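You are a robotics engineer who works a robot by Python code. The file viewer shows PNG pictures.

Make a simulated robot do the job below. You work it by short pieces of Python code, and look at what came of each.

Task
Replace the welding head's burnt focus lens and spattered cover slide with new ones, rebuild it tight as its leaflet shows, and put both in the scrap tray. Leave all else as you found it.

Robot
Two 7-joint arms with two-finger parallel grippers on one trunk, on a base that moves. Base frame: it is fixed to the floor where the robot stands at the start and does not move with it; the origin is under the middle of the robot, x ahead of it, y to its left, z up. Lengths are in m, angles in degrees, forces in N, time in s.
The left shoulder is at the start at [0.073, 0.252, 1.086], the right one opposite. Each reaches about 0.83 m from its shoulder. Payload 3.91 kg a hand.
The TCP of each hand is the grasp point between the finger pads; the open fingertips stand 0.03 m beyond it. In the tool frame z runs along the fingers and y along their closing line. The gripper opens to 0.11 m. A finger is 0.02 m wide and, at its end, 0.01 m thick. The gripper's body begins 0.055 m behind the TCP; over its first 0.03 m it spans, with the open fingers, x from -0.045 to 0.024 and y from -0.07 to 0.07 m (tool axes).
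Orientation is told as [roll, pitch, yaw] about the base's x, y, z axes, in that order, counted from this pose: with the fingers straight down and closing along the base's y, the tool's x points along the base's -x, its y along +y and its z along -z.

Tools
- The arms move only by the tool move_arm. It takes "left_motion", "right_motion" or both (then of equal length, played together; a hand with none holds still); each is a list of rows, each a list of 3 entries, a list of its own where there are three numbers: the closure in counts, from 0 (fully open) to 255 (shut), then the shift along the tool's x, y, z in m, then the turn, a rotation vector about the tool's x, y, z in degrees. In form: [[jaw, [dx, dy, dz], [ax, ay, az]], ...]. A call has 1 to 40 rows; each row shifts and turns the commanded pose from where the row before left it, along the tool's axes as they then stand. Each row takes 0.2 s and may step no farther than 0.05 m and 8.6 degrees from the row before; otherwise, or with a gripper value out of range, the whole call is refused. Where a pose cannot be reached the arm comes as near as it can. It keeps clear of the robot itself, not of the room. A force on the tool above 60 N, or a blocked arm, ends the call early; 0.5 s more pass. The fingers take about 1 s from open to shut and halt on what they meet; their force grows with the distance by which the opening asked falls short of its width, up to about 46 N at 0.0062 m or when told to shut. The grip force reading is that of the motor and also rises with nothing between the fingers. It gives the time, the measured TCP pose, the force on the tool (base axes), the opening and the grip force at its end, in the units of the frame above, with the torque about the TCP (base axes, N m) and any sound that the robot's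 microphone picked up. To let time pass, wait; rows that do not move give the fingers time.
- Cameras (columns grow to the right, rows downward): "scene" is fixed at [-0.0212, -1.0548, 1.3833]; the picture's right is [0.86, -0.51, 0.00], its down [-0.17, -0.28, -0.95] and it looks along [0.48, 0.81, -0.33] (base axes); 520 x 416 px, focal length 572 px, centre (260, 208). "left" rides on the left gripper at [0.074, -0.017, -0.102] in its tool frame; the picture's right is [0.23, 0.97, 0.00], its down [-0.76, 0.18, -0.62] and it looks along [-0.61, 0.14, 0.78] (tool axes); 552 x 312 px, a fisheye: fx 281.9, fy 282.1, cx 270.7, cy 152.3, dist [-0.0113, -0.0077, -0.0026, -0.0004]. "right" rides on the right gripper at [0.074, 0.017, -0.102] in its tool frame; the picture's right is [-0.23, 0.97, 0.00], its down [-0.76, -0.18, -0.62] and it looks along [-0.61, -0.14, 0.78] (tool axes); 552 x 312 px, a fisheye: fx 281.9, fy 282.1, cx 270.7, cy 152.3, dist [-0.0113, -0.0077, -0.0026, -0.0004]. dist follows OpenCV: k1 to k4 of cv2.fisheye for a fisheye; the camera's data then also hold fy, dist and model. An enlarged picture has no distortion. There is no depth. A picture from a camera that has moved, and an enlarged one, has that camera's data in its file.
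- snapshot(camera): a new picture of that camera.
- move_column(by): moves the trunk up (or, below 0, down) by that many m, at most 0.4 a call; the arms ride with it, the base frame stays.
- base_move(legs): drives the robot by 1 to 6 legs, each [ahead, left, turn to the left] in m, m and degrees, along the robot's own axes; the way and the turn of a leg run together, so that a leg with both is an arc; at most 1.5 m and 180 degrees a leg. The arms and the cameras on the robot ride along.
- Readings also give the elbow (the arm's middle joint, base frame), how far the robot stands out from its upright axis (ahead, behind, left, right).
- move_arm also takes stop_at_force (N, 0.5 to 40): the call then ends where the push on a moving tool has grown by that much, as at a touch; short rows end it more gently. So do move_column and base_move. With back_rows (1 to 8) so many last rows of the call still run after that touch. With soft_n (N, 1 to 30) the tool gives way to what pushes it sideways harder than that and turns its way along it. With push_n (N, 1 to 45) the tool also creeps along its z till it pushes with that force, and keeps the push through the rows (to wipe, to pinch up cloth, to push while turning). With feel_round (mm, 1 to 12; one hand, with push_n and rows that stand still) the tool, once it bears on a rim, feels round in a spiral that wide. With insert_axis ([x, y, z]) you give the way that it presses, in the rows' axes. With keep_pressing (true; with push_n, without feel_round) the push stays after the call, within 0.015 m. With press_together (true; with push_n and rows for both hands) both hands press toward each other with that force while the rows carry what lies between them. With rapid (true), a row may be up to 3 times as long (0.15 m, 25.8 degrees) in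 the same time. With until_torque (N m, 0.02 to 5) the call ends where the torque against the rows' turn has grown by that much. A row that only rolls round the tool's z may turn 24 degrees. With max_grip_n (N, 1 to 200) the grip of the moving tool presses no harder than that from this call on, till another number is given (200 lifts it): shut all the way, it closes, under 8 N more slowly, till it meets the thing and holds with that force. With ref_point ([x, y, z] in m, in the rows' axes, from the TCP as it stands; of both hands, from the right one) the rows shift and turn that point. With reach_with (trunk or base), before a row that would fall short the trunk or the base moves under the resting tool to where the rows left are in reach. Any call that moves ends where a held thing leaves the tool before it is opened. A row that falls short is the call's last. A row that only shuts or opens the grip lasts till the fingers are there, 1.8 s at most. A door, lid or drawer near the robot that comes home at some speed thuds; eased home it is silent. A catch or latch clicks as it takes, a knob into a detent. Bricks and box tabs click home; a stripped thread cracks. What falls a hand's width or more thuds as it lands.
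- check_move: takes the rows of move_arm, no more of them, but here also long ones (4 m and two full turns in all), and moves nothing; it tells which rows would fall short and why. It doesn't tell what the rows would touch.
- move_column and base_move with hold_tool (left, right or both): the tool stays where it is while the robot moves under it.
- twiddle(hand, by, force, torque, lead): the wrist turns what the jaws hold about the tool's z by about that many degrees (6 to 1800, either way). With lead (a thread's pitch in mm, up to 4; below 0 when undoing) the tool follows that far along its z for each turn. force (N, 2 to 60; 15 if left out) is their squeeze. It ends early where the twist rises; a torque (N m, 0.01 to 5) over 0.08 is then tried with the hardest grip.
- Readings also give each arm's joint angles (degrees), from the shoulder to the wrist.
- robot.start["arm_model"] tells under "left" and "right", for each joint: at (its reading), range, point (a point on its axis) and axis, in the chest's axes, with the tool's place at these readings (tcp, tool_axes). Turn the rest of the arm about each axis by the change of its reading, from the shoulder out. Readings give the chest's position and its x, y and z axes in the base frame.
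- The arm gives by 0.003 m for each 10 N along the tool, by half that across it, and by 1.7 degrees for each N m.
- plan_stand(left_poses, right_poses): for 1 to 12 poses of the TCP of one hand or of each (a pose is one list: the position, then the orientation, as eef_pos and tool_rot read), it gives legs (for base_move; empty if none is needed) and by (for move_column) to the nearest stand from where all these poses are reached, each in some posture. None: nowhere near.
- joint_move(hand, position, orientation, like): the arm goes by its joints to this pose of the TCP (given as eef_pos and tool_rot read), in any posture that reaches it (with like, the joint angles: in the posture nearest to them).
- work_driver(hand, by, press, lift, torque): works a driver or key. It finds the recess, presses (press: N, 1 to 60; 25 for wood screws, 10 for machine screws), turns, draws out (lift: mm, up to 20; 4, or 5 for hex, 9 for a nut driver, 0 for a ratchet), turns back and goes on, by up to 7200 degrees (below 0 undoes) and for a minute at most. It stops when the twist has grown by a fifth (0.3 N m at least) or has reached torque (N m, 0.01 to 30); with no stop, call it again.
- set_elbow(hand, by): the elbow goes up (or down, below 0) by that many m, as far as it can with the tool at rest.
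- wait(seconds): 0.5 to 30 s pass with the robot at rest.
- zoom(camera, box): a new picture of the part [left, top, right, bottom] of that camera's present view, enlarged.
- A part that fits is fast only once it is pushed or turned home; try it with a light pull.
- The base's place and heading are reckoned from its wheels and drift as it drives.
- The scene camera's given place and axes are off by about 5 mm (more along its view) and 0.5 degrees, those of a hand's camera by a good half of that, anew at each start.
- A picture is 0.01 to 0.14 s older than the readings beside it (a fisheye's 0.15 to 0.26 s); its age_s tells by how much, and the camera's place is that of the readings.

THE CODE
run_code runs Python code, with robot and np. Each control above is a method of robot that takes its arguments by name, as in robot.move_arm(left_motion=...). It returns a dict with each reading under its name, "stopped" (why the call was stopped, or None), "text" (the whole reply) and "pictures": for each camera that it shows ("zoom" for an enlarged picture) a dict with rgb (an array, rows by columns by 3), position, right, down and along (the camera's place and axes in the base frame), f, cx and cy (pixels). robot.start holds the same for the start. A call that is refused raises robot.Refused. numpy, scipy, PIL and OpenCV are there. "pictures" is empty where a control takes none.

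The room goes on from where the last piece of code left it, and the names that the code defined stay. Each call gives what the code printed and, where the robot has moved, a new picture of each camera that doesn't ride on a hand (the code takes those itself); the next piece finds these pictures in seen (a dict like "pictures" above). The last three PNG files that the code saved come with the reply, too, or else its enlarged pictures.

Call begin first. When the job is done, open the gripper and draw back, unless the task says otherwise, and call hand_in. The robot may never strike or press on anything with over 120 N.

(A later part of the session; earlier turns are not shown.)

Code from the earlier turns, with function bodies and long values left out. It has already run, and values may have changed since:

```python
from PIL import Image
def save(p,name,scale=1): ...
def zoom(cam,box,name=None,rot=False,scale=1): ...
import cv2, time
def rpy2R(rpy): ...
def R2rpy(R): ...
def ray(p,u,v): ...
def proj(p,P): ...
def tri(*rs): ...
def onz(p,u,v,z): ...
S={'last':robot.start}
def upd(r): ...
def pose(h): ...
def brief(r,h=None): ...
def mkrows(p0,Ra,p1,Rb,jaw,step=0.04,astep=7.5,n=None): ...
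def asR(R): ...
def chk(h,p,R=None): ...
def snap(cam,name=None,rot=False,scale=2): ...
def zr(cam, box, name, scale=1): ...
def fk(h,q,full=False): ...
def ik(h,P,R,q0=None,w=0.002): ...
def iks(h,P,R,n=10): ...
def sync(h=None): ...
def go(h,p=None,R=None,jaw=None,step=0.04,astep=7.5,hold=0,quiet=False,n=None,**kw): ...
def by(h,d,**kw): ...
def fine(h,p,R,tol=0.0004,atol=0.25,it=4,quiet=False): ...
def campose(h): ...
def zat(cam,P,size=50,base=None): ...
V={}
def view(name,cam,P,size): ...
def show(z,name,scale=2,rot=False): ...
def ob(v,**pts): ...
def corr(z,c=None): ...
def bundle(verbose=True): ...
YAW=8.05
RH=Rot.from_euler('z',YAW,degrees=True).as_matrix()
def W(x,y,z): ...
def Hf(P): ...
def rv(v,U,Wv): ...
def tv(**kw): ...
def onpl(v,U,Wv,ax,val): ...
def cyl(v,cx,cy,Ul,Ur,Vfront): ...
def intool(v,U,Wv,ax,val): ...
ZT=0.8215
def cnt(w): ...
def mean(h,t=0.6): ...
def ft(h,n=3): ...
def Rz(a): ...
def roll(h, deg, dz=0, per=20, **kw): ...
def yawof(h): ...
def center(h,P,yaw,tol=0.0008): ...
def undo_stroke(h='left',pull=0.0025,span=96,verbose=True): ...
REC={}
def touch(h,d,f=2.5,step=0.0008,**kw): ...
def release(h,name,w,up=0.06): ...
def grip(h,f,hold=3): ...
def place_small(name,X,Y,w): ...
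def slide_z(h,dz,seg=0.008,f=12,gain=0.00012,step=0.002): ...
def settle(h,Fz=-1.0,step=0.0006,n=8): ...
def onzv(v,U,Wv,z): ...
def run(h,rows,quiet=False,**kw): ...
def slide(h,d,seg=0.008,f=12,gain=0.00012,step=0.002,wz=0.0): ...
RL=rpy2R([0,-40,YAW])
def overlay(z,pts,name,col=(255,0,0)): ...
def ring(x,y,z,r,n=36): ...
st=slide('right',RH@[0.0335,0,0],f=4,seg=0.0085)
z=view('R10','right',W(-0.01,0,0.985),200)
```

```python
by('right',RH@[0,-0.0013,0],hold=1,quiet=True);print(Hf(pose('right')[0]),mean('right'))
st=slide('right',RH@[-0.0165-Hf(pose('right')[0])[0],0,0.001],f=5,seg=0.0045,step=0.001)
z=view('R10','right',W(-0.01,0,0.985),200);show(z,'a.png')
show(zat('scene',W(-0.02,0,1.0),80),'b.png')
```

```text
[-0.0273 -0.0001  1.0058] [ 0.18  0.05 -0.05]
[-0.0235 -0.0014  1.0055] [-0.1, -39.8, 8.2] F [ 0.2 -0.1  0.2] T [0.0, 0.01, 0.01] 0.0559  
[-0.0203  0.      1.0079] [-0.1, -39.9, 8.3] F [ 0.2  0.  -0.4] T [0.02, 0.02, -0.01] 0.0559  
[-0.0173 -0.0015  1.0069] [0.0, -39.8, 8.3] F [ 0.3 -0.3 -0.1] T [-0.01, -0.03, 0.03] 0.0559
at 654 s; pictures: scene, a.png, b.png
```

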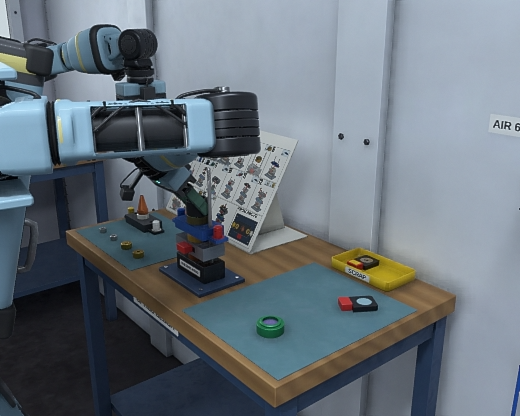

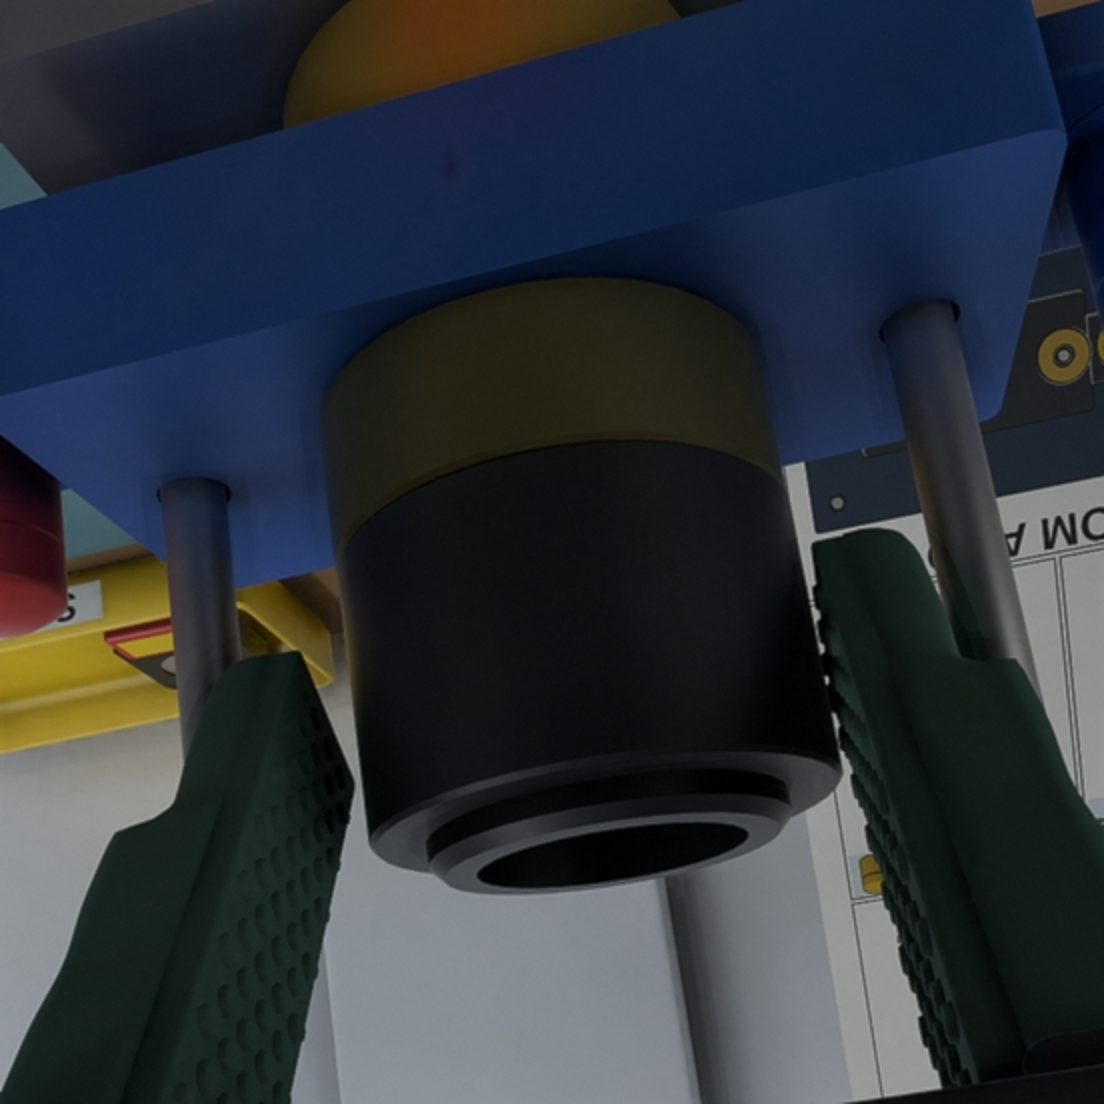

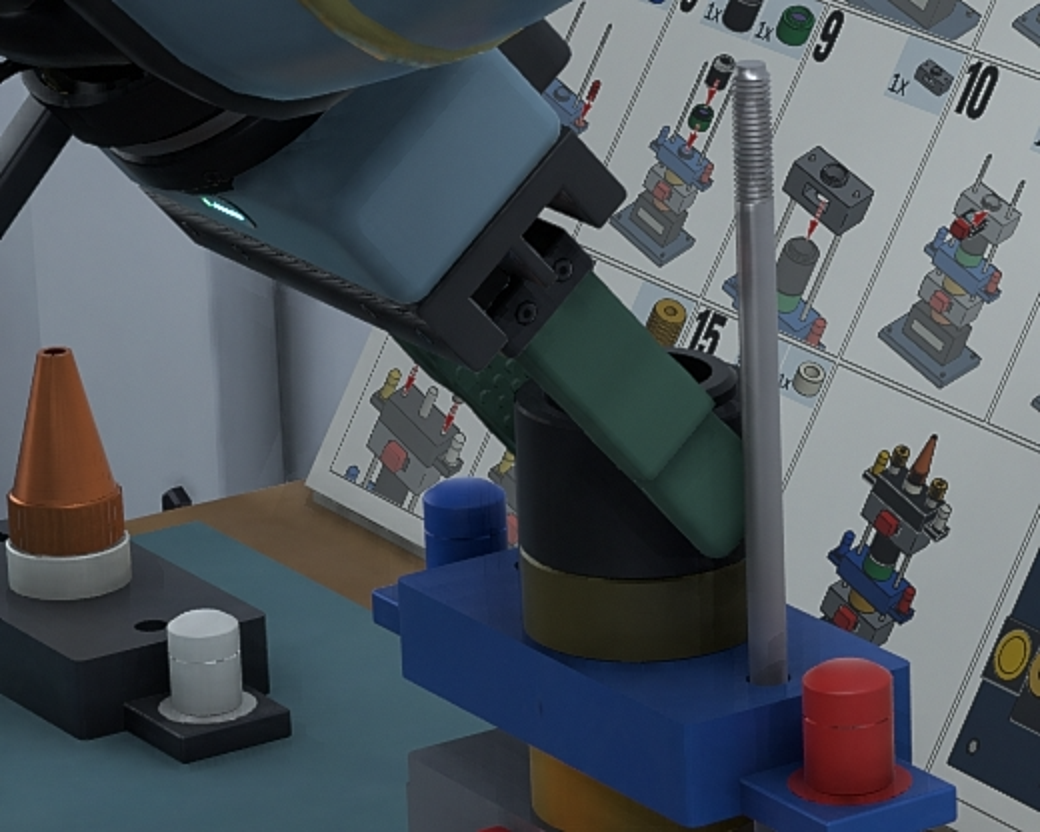

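```python
by('right',RH@[0.0005,0.001,0],hold=1,quiet=True)
F=grip('right',30)
REC['tube_on']=pose('right');V['tube_on']=zat('right',W(-0.01,0,0.985),200)
st=slide('right',[0,0,0.014],f=6,seg=0.007); assert st is None
z=view('tube_up','right',W(-0.01,0,0.985),200);show(z,'a.png');REC['tube_up']=pose('right')
V['tube_ups']=zat('scene',W(-0.02,0,1.0),80);show(V['tube_ups'],'b.png')
```

```text
grip open 0.0514 force 27.3 F [-0.2699 -0.1234  0.52  ] T [0.0, 0.02, 0.0] at [-0.0164 -0.0001  1.0064] [-0.1, -39.8, 8.3]
[-0.0171  0.0003  1.0127] [-0.1, -39.8, 8.3] F [-0.4  0.  -1.2] T [0.02, 0.04, -0.01] 0.0514  
[-0.0172 -0.0008  1.0203] [-0.1, -39.8, 8.2] F [ 0.3  0.1 -1.2] T [-0.01, 0.03, 0.02] 0.0514
at 661 s; pictures: scene, a.png, b.png
```

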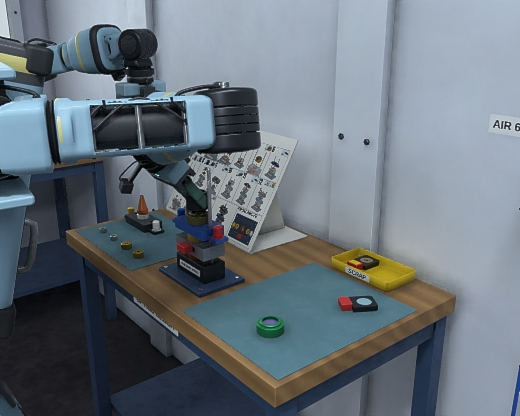

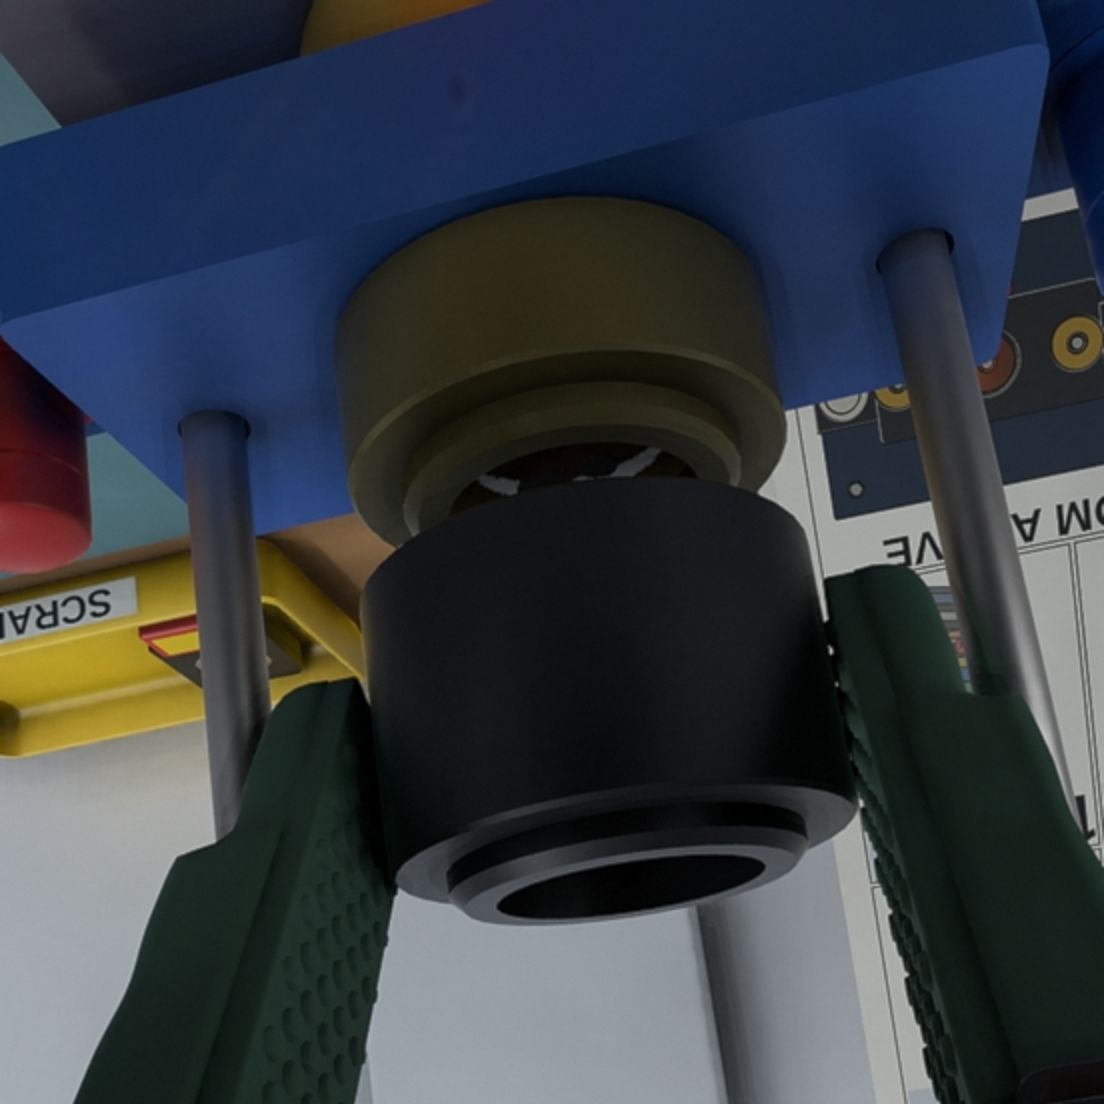

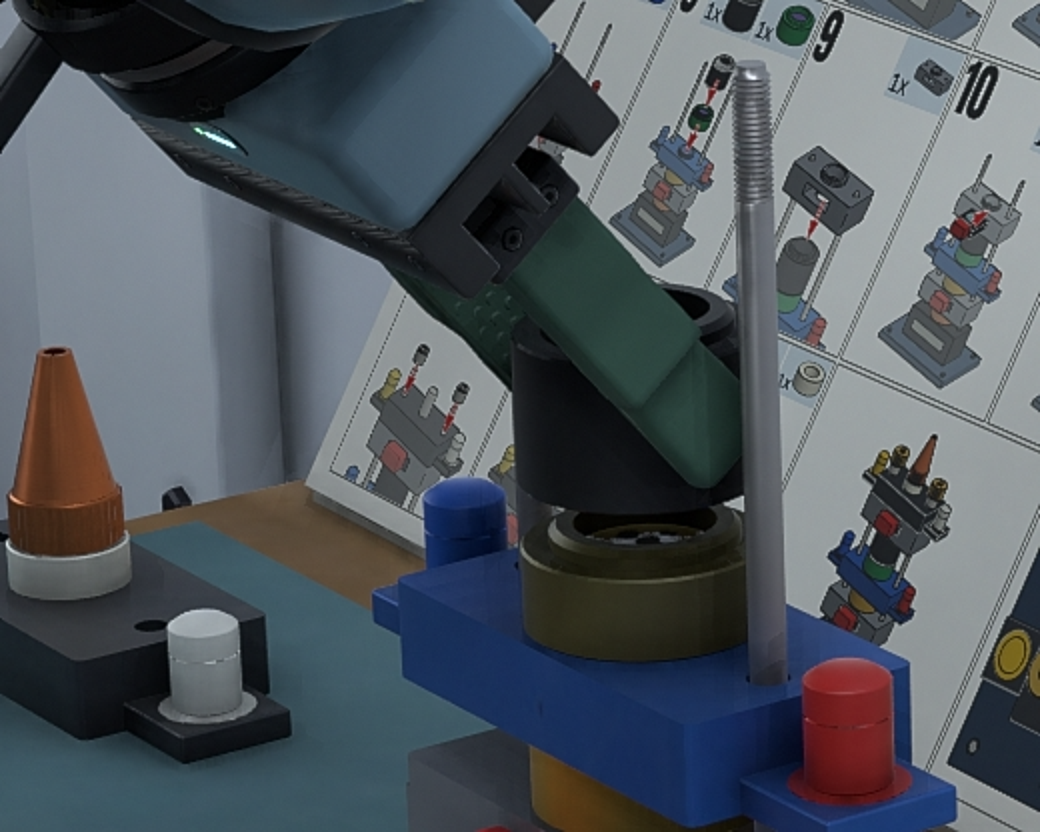

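```python
st=slide('right',RH@[-0.024,0,0.002],f=6,seg=0.012); assert st is None
go('right',W(-0.075,0,1.03),step=0.015,quiet=True)
go('right',W(-0.07,-0.11,1.03),quiet=True)
go('right',W(0.025,-0.19,1.0),quiet=True)
go('right',W(0.025,-0.19,0.878),hold=1); fine('right',W(0.025,-0.19,0.872),RL,tol=0.002,atol=0.5,it=2)
touch('right',[0,0,-0.03],f=3)
settle('right',Fz=-0.5)
snap('right','a.png',rot=True)
```

```text
[-0.0242 -0.0005  1.0215] [-0.1, -39.9, 8.2] F [ 0.  -0.2 -1.1] T [-0.01, 0.05, 0.02] 0.0514  
[-0.032  -0.0006  1.0217] [-0.1, -39.9, 8.2] F [ 0.1 -0.1 -1. ] T [-0.01, 0.02, 0.03] 0.0514  
[-0.0387 -0.0007  1.0217] [-0.1, -39.9, 8.2] F [-0.3  0.5 -1.1] T [0.02, 0.0, -0.01] 0.0514  
right pos [ 0.4991 -0.1677  0.8785] rot [-0.1, -39.9, 8.1] F [-0.6, 0.2, -1.7] T [0.02, 0.03, -0.01] open 0.0514 grip 26.7 J [93.4, 40.3, -114.3, 111.3, 23.6, -58.0, 92.2]
  >> right joints allow a turn about the tool's z of: [170.0, -290.0]
fine 1 err mm [-0.3285 -1.7906  0.3   ] rot [ -0.1 -39.9   8.1] cmd-meas [-0.9287  2.343   0.5   ]
touch [ 0.0237 -0.1923  0.8584] F [-0.4, -0.5, 0.1] open 0.0514 [] 
settled [-0.04 -0.17  0.58] [ 0.0237 -0.1923  0.8584] [-0.1, -40.1, 8.1]
at 677 s; pictures: scene, a.png
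```

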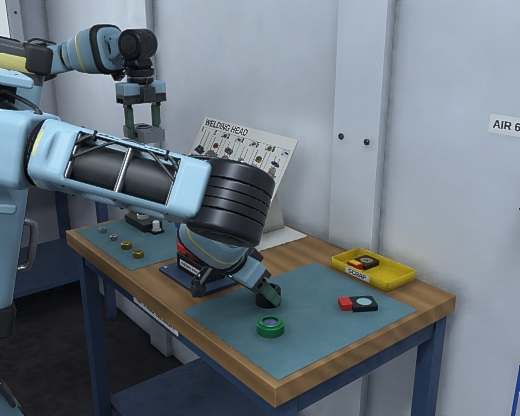

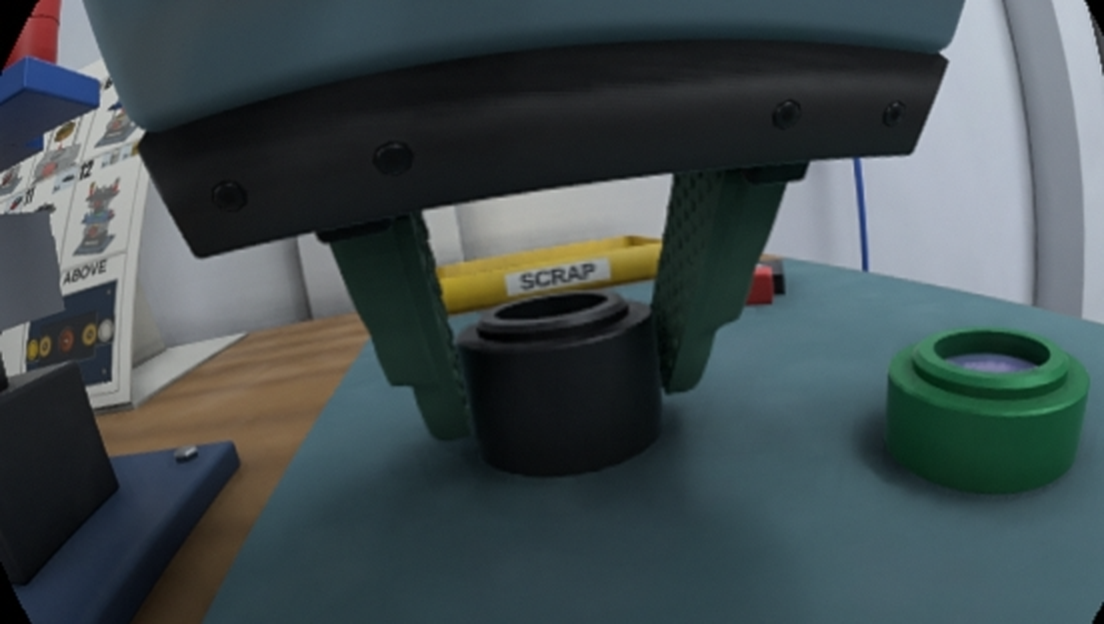

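```python
V['tube_table']=zat('right',W(0.04,-0.19,0.84),200)
release('right','tube',0.066,up=0.07)
go('right',W(-0.03,-0.18,1.02),quiet=True)
go('right',W(-0.07,-0.10,1.02),RL,jaw=cnt(0.0558),quiet=True)
go('right',W(-0.065,0.0,1.0),RL,quiet=True); sync('right')
go('right',W(-0.05,-0.0003,0.9865),RL,hold=1,quiet=True);fine('right',W(-0.05,-0.0003,0.9865),RL,tol=0.001,atol=0.5)
z=view('R11','right',W(-0.01,0,0.97),200)
overlay(z,ring(0,0,0.954,0.026)+ring(0,0,0.9713,0.026)+ring(0,0.044,0.954,0.004,10)+ring(0,-0.044,0.954,0.004,10),'a.png')
st=slide('right',RH@[0.018,0,0],f=4,seg=0.006)
show(zat('scene',W(-0.02,0,0.98),80),'b.png')
```

```text
fine 2 err mm [ 0.1975 -0.5185  0.    ] rot [ -0.1 -39.9   7.9] cmd-meas [-0.7536  1.3482  1.44  ]
[-0.0438  0.0014  0.986 ] [-0.1, -39.9, 7.8] F [ 0.1  0.2 -0.1] T [-0.01, -0.02, 0.05] 0.0549  
[-0.0407  0.0018  0.9881] [-0.1, -39.9, 7.7] F [-0.2  0.2  0.1] T [0.0, 0.0, 0.04] 0.0549  
[-0.0361  0.0007  0.987 ] [-0.1, -39.9, 7.8] F [ 0.4 -0.2  0.1] T [0.02, 0.02, 0.03] 0.0549  
[-0.0309  0.0007  0.9872] [-0.1, -39.9, 7.7] F [0.  0.4 0.1] T [-0.03, -0.03, 0.01] 0.0549
at 692 s; pictures: scene, a.png, b.png
```

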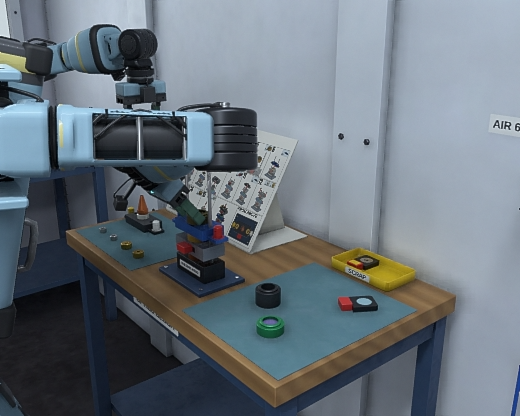

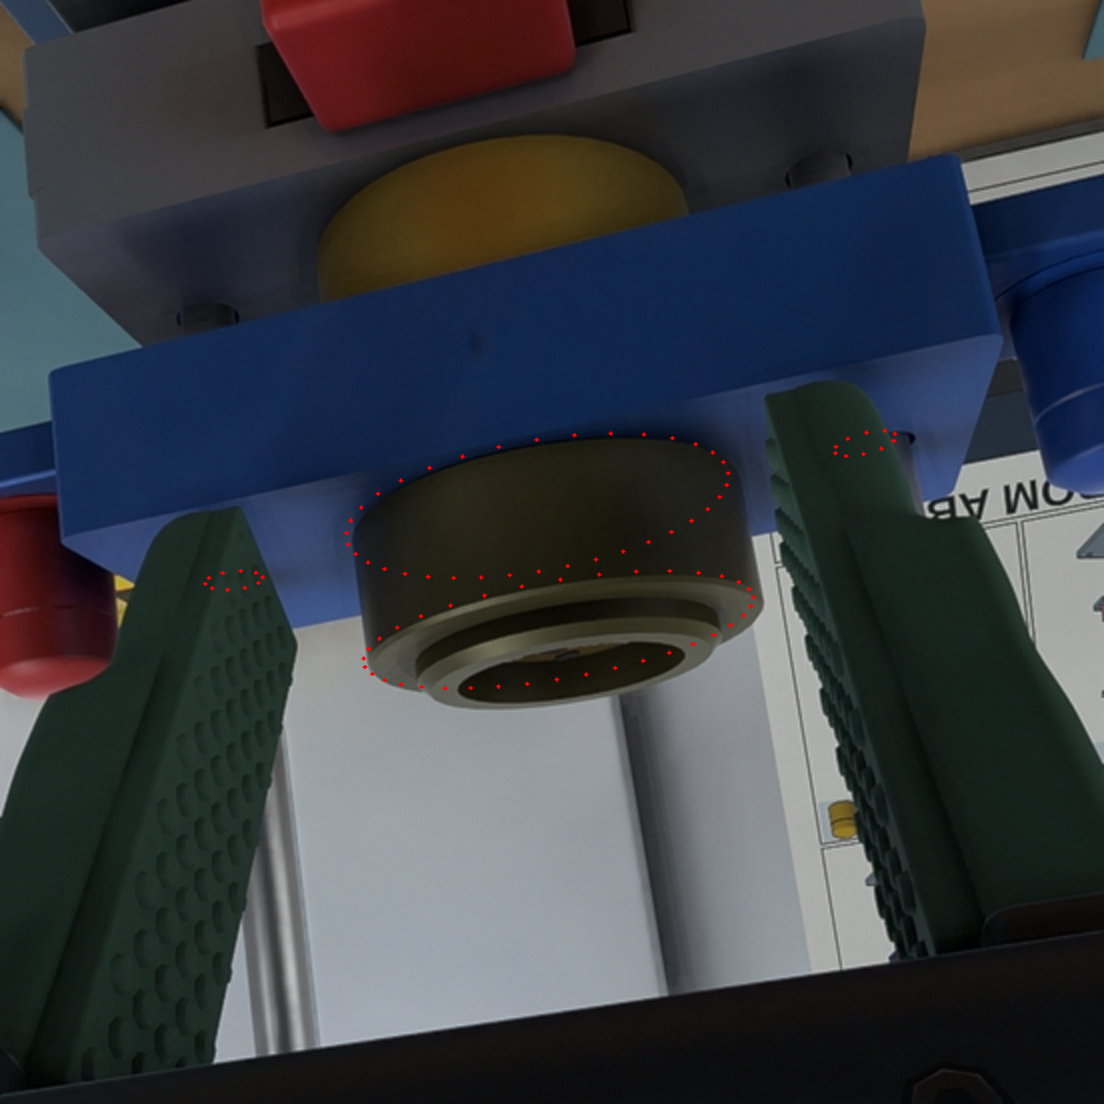

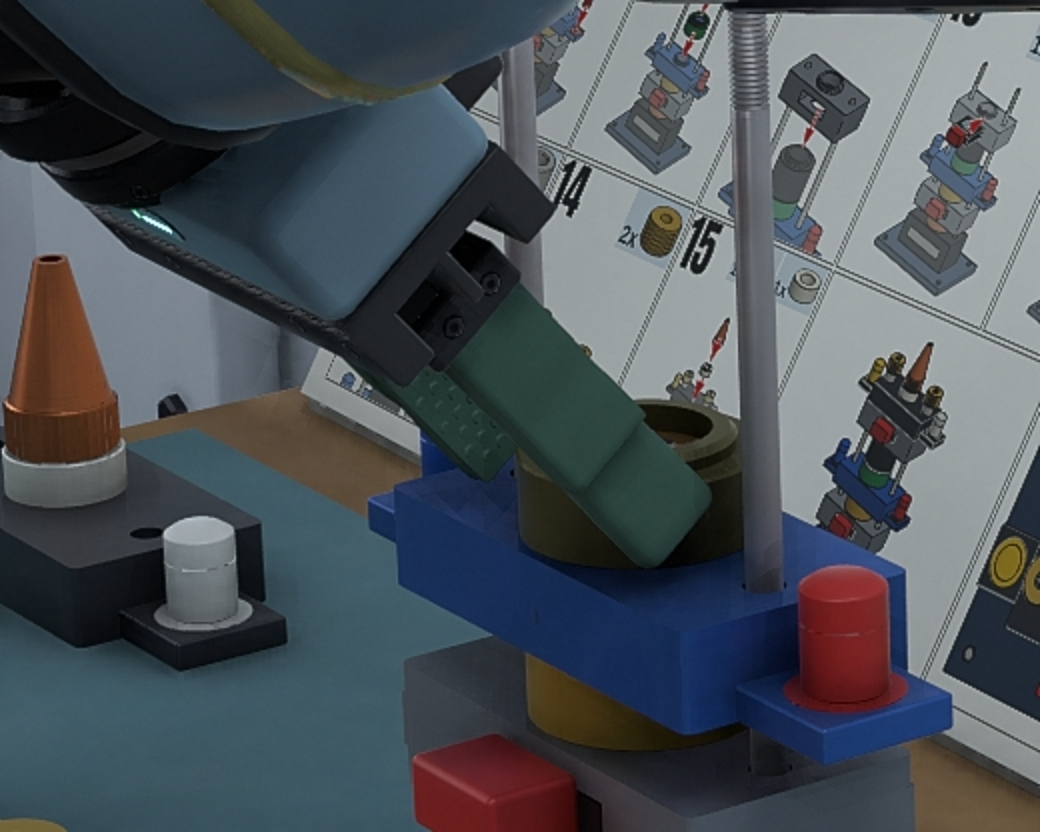

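```python
by('right',RH@[0,-0.001,-0.001],hold=1,quiet=True)
st=slide('right',RH@[-0.0158-Hf(pose('right')[0])[0],0,0],f=5,seg=0.005,step=0.001)
z=view('R12','right',W(-0.01,0,0.97),200);show(z,'c.png')
assert st is None
F=grip('right',30)
REC['lens_on']=pose('right');V['lens_on']=zat('right',W(-0.01,0,0.97),200);V['lens_ons']=zat('scene',W(-0.02,0,0.98),80)
st=slide('right',[0,0,0.014],f=6,seg=0.007); assert st is None
z=view('lens_up','right',W(-0.01,0,0.97),200);show(z,'a.png');REC['lens_up']=pose('right')
V['lens_ups']=zat('scene',W(-0.02,0,0.98),80);show(V['lens_ups'],'b.png')
```

```text
[-0.0261 -0.0003  0.9858] [-0.1, -39.9, 7.7] F [ 0.2 -0.   0. ] T [0.02, -0.02, 0.02] 0.0549  
[-0.022  -0.0008  0.9865] [-0.1, -39.9, 7.8] F [-0.   0.1 -0.1] T [-0.04, 0.0, -0.02] 0.0549  
[-0.0162 -0.0007  0.9863] [-0.1, -39.9, 7.8] F [-0.1 -0.1  0.2] T [-0.02, 0.02, -0.01] 0.0549  
grip open 0.0509 force 27.2 F [-0.1171 -0.1854  0.25  ] T [-0.01, 0.0, 0.0] at [-0.0161 -0.0006  0.9864] [-0.2, -39.8, 7.7]
[-0.0171 -0.0008  0.9919] [-0.1, -39.8, 7.7] F [ 0.1  0.1 -1. ] T [0.0, -0.02, 0.0] 0.0509  
[-0.0158 -0.0003  1.0002] [-0.1, -39.8, 7.7] F [ 0.1  0.1 -0.9] T [0.03, 0.02, -0.02] 0.0509
at 704 s; pictures: scene, c.png, a.png, b.png
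```

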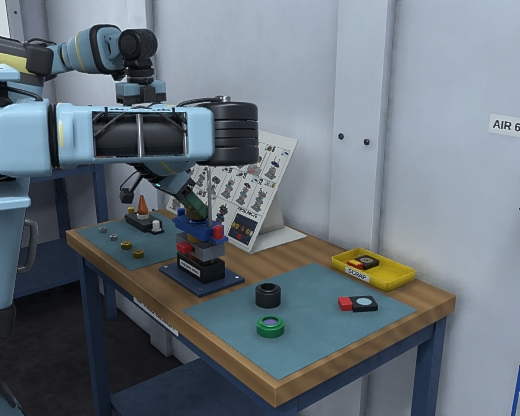

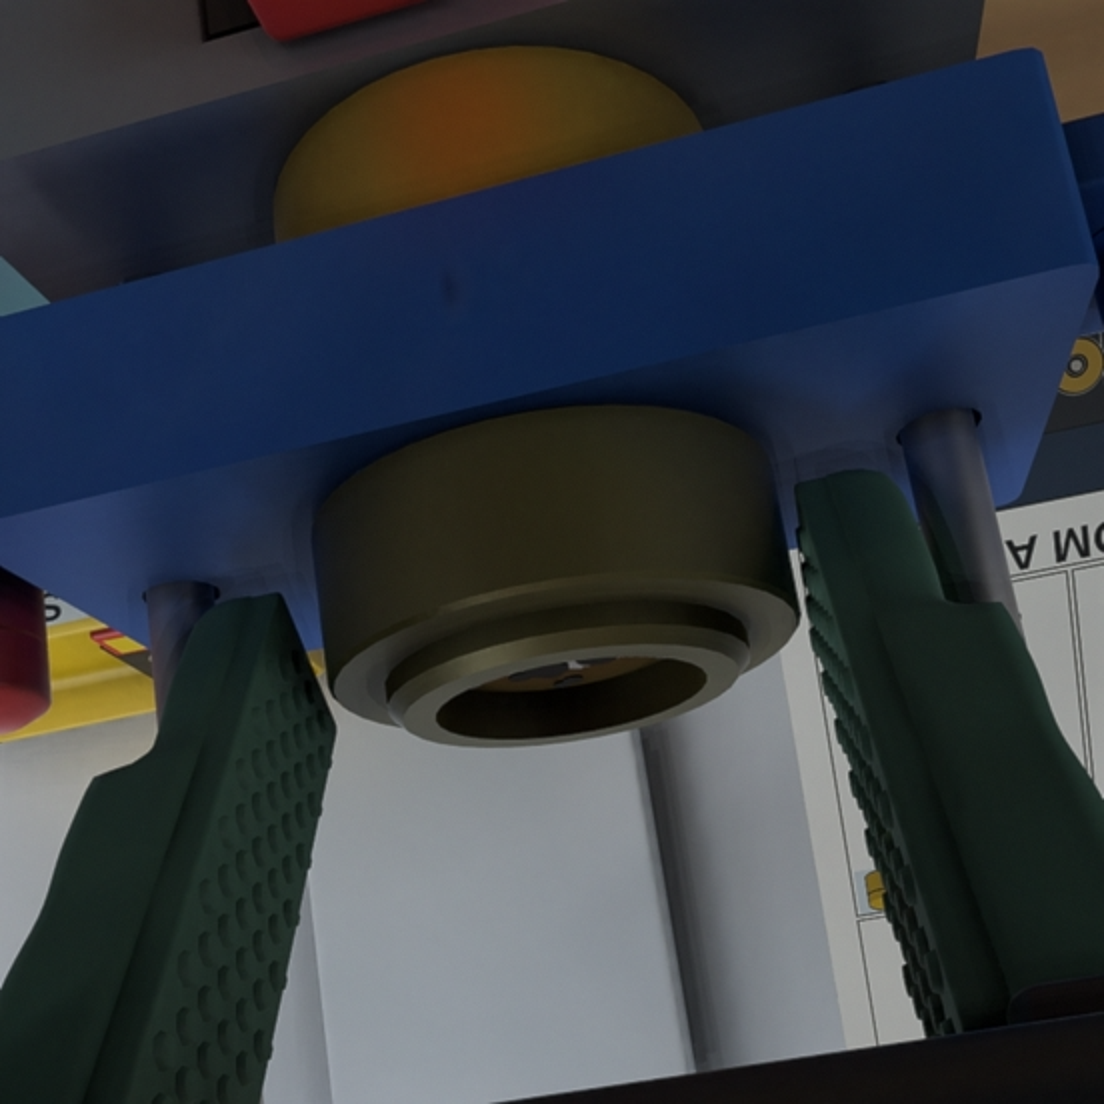

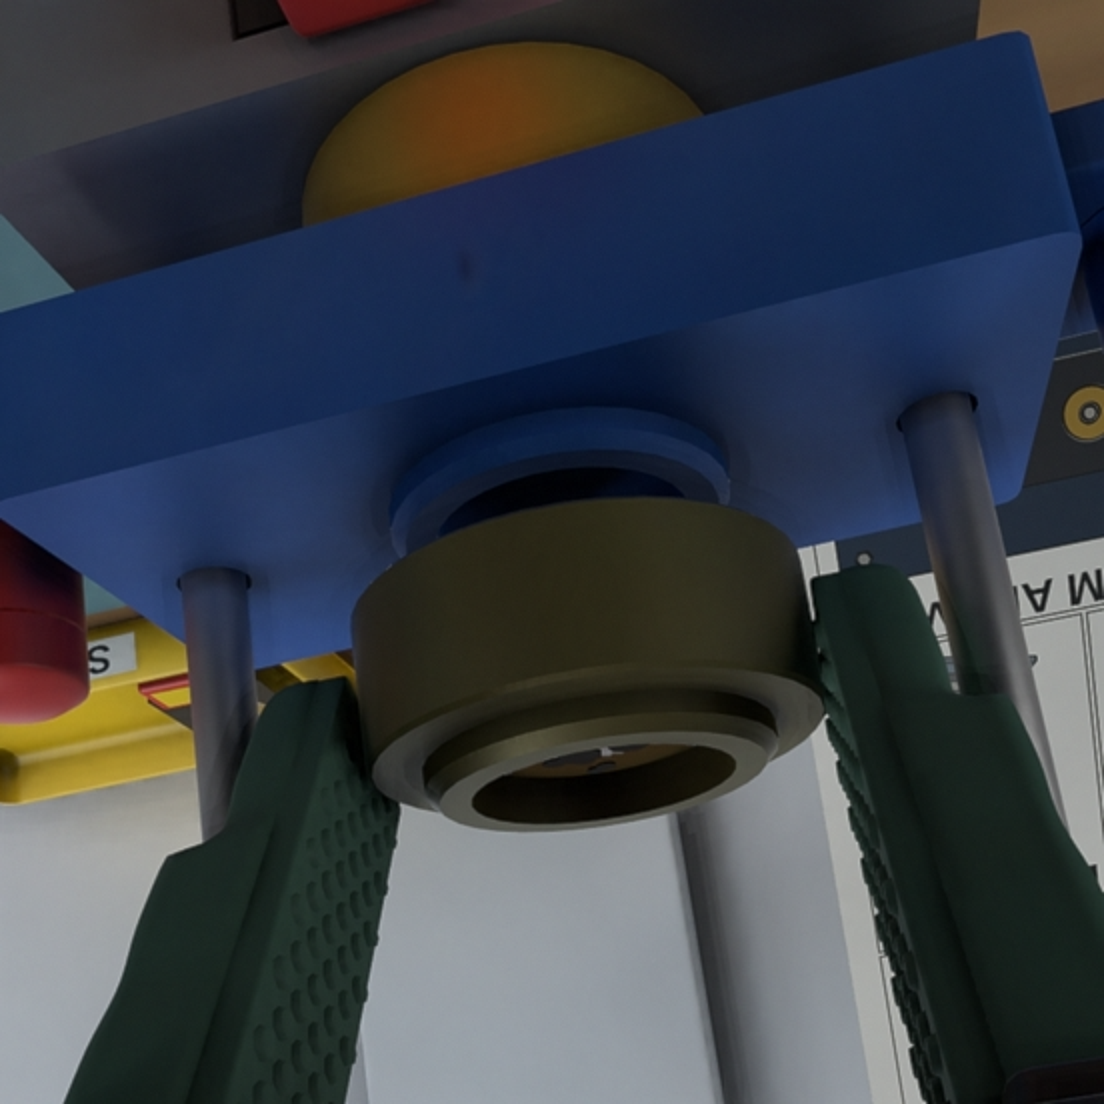

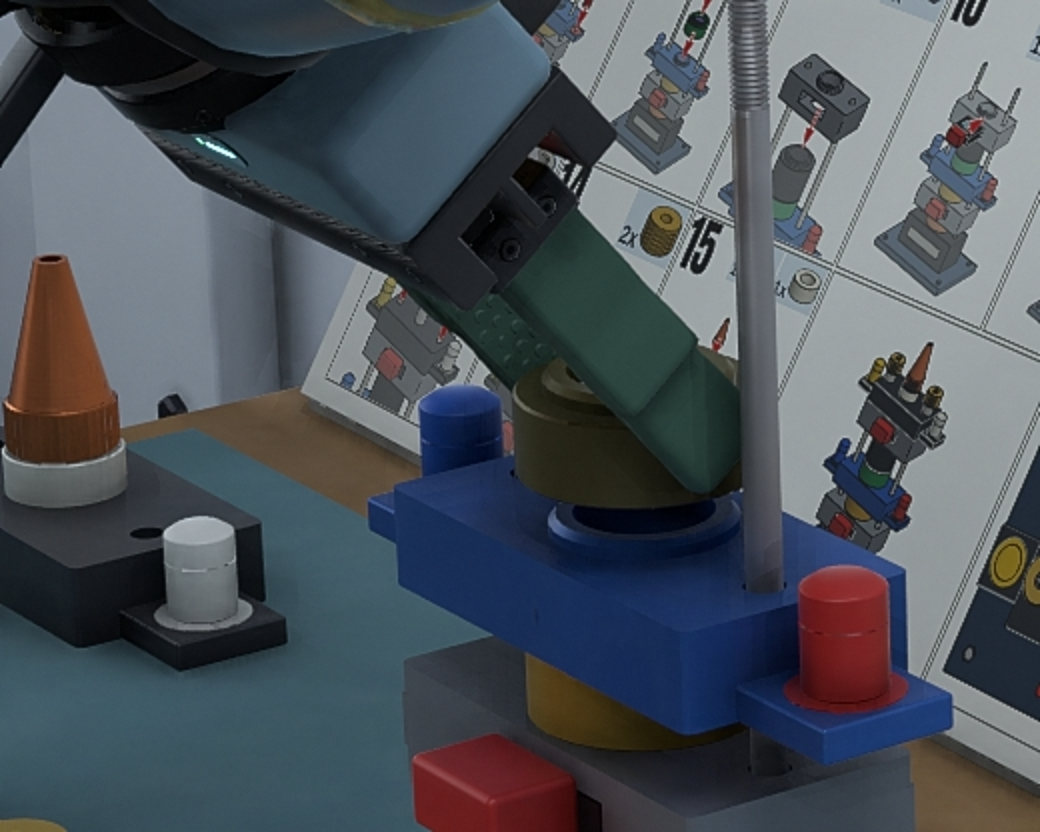

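```python
st=slide('right',RH@[-0.024,0,0.004],f=6,seg=0.012); assert st is None
go('right',W(-0.075,0,1.02),step=0.015,quiet=True)
go('right',W(-0.07,-0.11,1.03),quiet=True)
go('right',W(0.03,-0.21,1.05),quiet=True)
go('right',W(0.15,-0.25,1.09))
r=upd(robot.move_column(by=-0.12)); sync(); brief(r); print(r['chest position'],r['right_elbow'])
chk('right',W(0.292,-0.262,0.90),RL)
q,e,m=ik('right',W(0.292,-0.262,0.858),RL,np.array(S['last']['right_joint angles']));print(q,e,fk('right',q,True)[2])
```

```text
[-0.0247  0.0005  1.0017] [-0.1, -39.8, 7.7] F [ 0.1  0.1 -0.7] T [-0.01, 0.01, -0.02] 0.0509  
[-0.0327 -0.0003  1.0002] [-0.1, -39.8, 7.7] F [ 0.2  0.3 -1. ] T [-0.02, 0.0, -0.01] 0.0509  
[-0.0415 -0.      1.0022] [-0.1, -39.8, 7.7] F [ 0.  -0.3 -0.5] T [0.01, 0.03, -0.02] 0.0509  
right pos [ 0.6312 -0.2108  1.0826] rot [0.0, -39.9, 7.7] F [0.0, 0.7, -1.0] T [0.0, 0.03, 0.01] open 0.0509 grip 27.2 J [112.8, 40.8, -102.5, 93.5, 63.7, -56.1, 55.7]
  >> right joints allow a turn about the tool's z of: [190.0, -240.0]
left pos [0.4284 0.2892 1.0011] rot [-0.2, 0.3, -82.2] F [-1.1, -0.3, -2.8] T [0.05, -0.02, -0.02] open 0.0555 grip 46.3 J [102.8, 56.6, -51.7, 120.4, 94.1, -115.6, -20.5]
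right pos [ 0.6305 -0.2081  0.9668] rot [0.3, -40.1, 7.6] F [1.0, -0.2, -1.3] T [-0.01, 0.01, 0.02] open 0.0509 grip 27.2 J [95.0, 39.8, -54.2, 104.4, 46.9, -83.9, 43.6]
[0.0527, 0.0009, 1.1097] [0.3243, -0.444, 1.0019]
every row is in reach
[ 98.4942  21.8454 -63.683   57.654   46.9289 -57.1304  26.7633] 1.6596478051391257e-05 [array([ 0.0701, -0.1811,  1.0998]), array([ 0.0701, -0.2511,  1.0998]), array([ 0.1564, -0.2882,  1.0662]), array([ 0.3721, -0.3499,  0.9965]), array([ 0.4711, -0.3232,  0.9898]), array([ 0.6511, -0.2179,  1.0036]), array([ 0.6861, -0.213 ,  0.9614])]
at 717 s; pictures: scene
```

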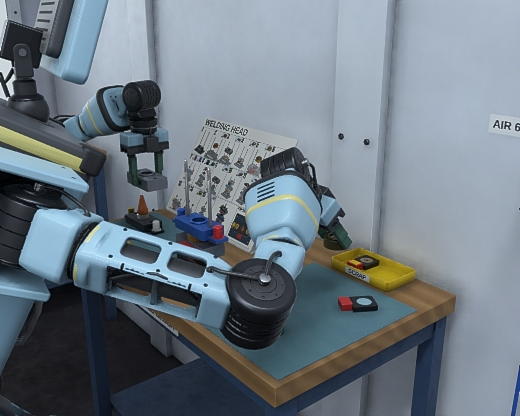

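```python
r=upd(robot.set_elbow(hand='right',by=0.07)); sync('right'); print(r['right_elbow'],r['right_joint angles'])
r=go('right',W(0.292,-0.262,0.93),RL); print(r['right_elbow']); sync('right')
r=go('right',W(0.292,-0.262,0.893),RL,hold=1,quiet=True); print(r['right_elbow']); fine('right',W(0.292,-0.262,0.89),RL,tol=0.0015,atol=0.8,it=2)
show(zat('scene',W(0.29,-0.25,0.86),100),'a.png')
snap('right','c.png',rot=True)
```

```text
[0.3245, -0.4695, 1.0726] [112.6, 45.7, -78.3, 104.4, 55.7, -72.0, 53.2]
right pos [ 0.7731 -0.203   0.9304] rot [0.0, -40.2, 7.9] F [0.3, -1.0, -0.7] T [0.03, 0.0, 0.02] open 0.0509 grip 26.9 J [111.5, 25.5, -77.7, 61.2, 59.4, -58.5, 31.6]
  >> right joints allow a turn about the tool's z of: [190.0, -210.0]
[0.3791, -0.3678, 1.0599]
[0.3798, -0.3664, 1.0445]
fine 1 err mm [-0.2802  0.01    0.1   ] rot [ -0.  -40.    8.3] cmd-meas [ 2.8086 -1.066  -1.66  ]
at 721 s; pictures: scene, a.png, c.png
```

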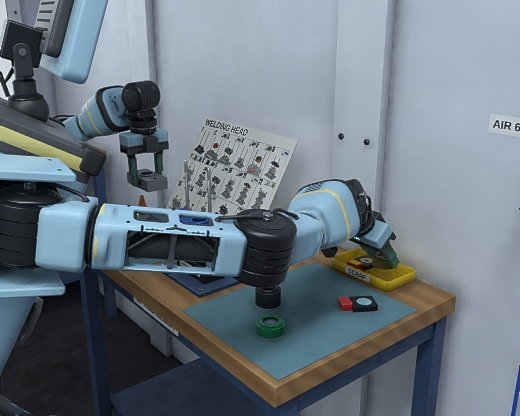

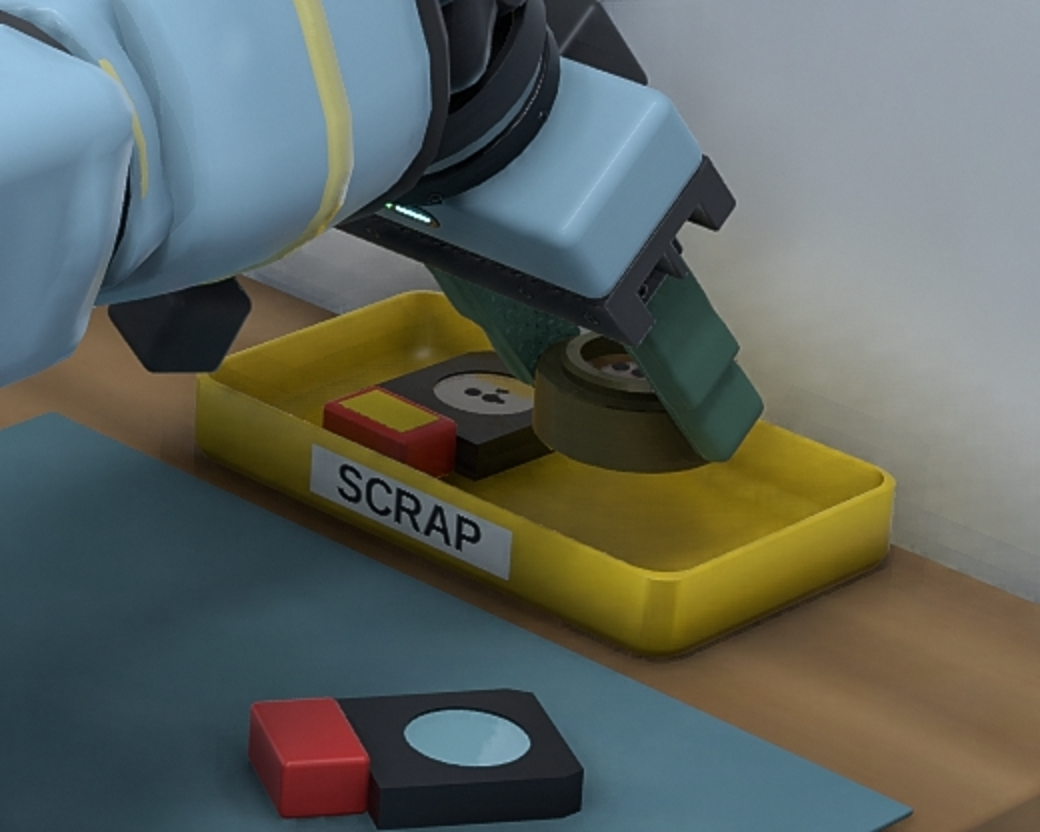

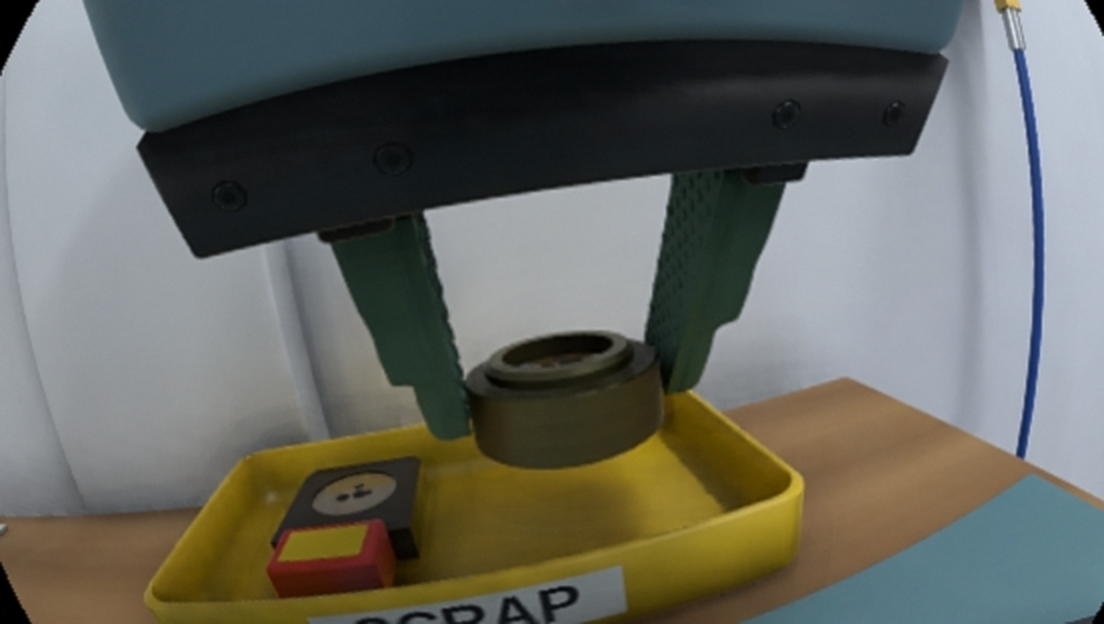

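```python
touch('right',[0,0,-0.04],f=3,step=0.001)
snap('right','c.png',rot=True)
assert pose('right')[0][2]<0.863
release('right','oldlens',0.058,up=0.07)
go('right',W(0.15,-0.27,0.96),quiet=True)
r=upd(robot.move_column(by=0.12)); sync(); brief(r); print(r['chest position'],r['right_elbow'])
show(zat('scene',W(0.29,-0.25,0.86),100),'a.png')
NL=np.array([0.4612,-0.2607,ZT]); print(Hf(NL))
r=go('right',NL+RH@[-0.03,0,0.15],RL,jaw=cnt(0.07)); print(r['right_elbow'])
```

```text
touch [ 0.2938 -0.2629  0.8576] F [0.1, -0.3, 0.8] open 0.0509 [] 
left pos [0.4275 0.2906 1.1189] rot [0.1, 0.2, -82.0] F [0.8, -0.8, -2.4] T [0.02, 0.01, -0.01] open 0.0555 grip 45.5 J [85.5, 52.4, -52.3, 111.8, 87.3, -115.2, -27.0]
right pos [ 0.6317 -0.2272  1.0776] rot [-0.3, -39.8, 8.1] F [0.0, 0.2, 0.8] T [-0.01, 0.03, 0.06] open 0.0582 grip 0.0 J [76.9, 36.0, -50.8, 93.0, 44.5, -79.3, 34.6]
[0.0091, 0.0004, 1.2366] [0.2865, -0.4301, 1.1198]
[-0.0241 -0.2777  0.8215]
right pos [ 0.4315 -0.2633  0.9721] rot [0.2, -40.1, 7.7] F [-0.2, -0.4, -0.6] T [0.01, 0.0, 0.0] open 0.0697 grip 0.0 J [45.7, 62.2, -48.4, 134.0, 31.6, -72.8, 55.9]
  >> right joints allow a turn about the tool's z of: [190.0, -250.0]
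[0.1357, -0.5335, 1.0933]
at 737 s; pictures: scene, c.png, a.png
```

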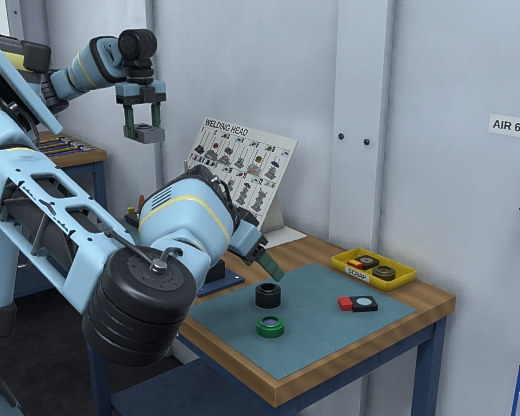

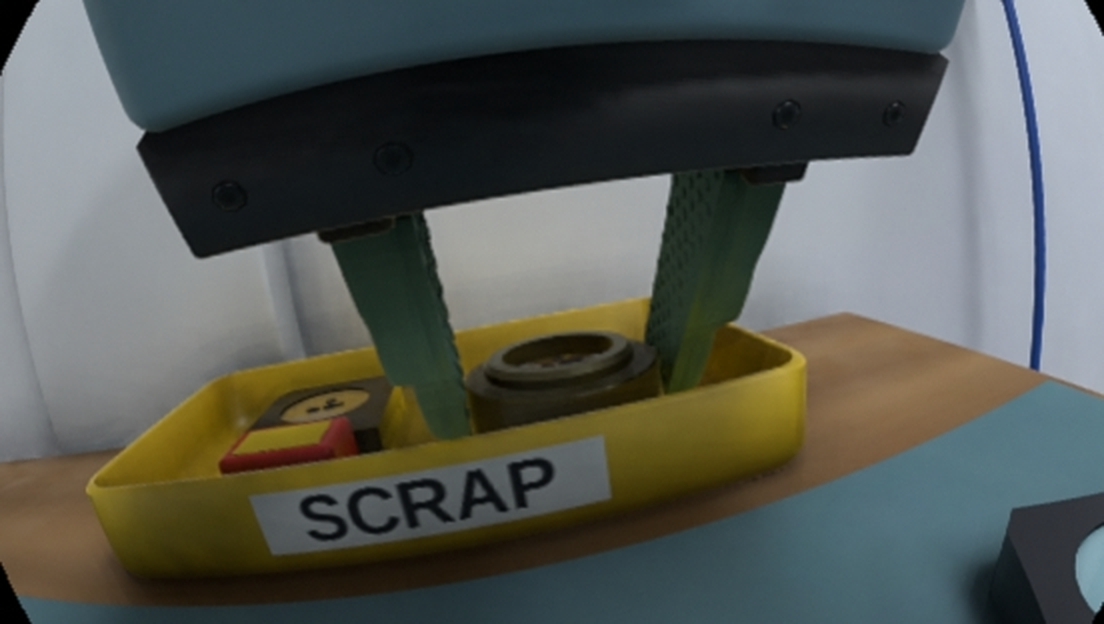

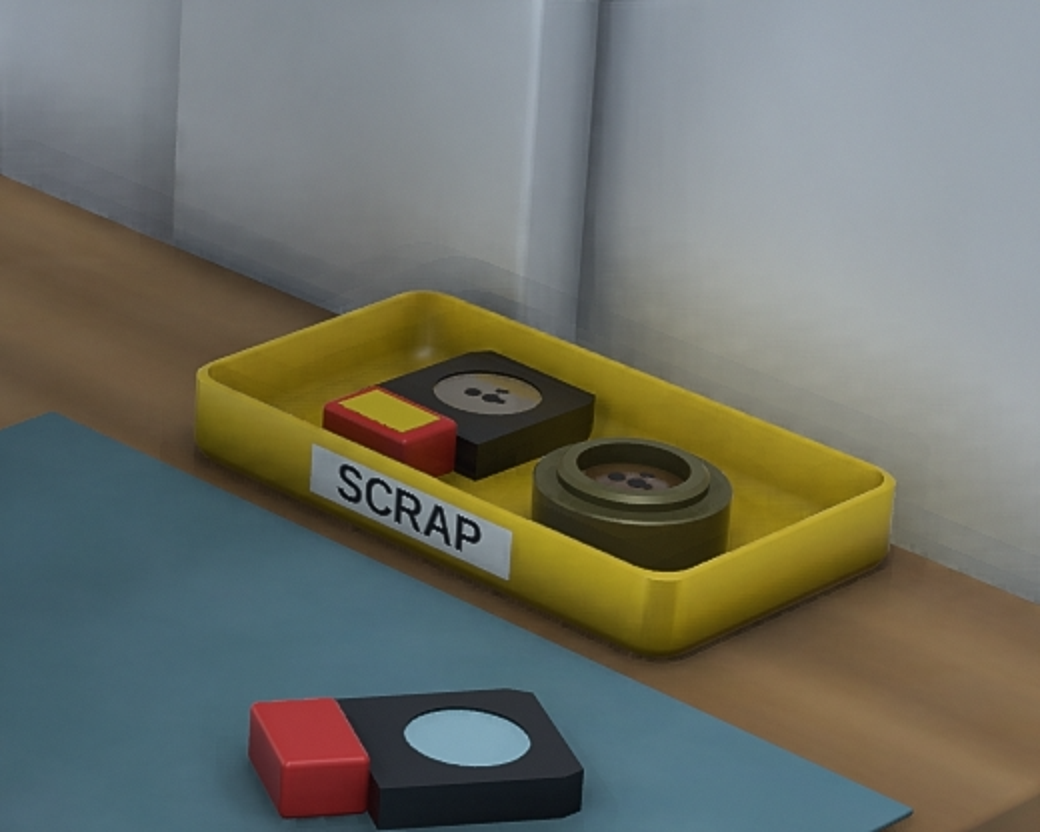

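```python
def warp(src,dst):
    s=dst['f']/src['f'];M=np.array([[s,0,dst['cx']-s*src['cx']],[0,s,dst['cy']-s*src['cy']]])
    return cv2.warpAffine(src['rgb'],M,dst['rgb'].shape[1::-1],flags=cv2.INTER_CUBIC)
def cmp(ref,cur,name,lo=14,hi=32,gain=1.5):
    a=cv2.resize(warp(ref,cur),None,fx=2,fy=2,interpolation=cv2.INTER_CUBIC);b=cv2.resize(cur['rgb'],None,fx=2,fy=2,interpolation=cv2.INTER_CUBIC)
    e=cv2.Canny(cv2.GaussianBlur(a,(0,0),1.6),lo,hi)
    b=np.clip(b*gain,0,255).astype(np.uint8);b[e>0]=(255,60,255);Image.fromarray(b).save(name)
r=upd(robot.set_elbow(hand='right',by=0.10)); sync('right'); print(r['right_elbow'],r['right_joint angles'])
r=go('right',W(-0.041,-0.279,0.895),RL,hold=1); print(r['right_elbow']);sync('right')
fine('right',W(-0.041,-0.279,0.89),RL,tol=0.001,atol=0.4)
st=touch('right',[0,0,0.856-pose('right')[0][2]],f=4,step=0.002)
z=view('R13','right',W(-0.03,-0.279,0.84),200);cmp(V['lens_up'],z,'a.png')
```

```text
[0.1754, -0.5465, 1.1923] [89.7, 67.7, -99.1, 133.7, 31.1, -61.9, 74.7]
right pos [ 0.445  -0.2655  0.8953] rot [0.1, -40.2, 8.3] F [0.9, -0.1, 0.3] T [0.0, 0.0, 0.03] open 0.0697 grip 0.0 J [81.8, 63.0, -102.6, 124.0, 19.6, -54.7, 79.5]
  >> right joints allow a turn about the tool's z of: [190.0, -280.0]
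[0.1871, -0.5362, 1.1611]
fine 1 err mm [ 0.0578 -0.2251  0.4   ] rot [  0.2 -40.2   7.8] cmd-meas [0.0137 0.0001 0.66  ]
NO touch [-0.0385 -0.2804  0.8572] F [-1.0, 0.5, 0.7] open 0.0697 []
at 745 s; pictures: scene, a.png
```

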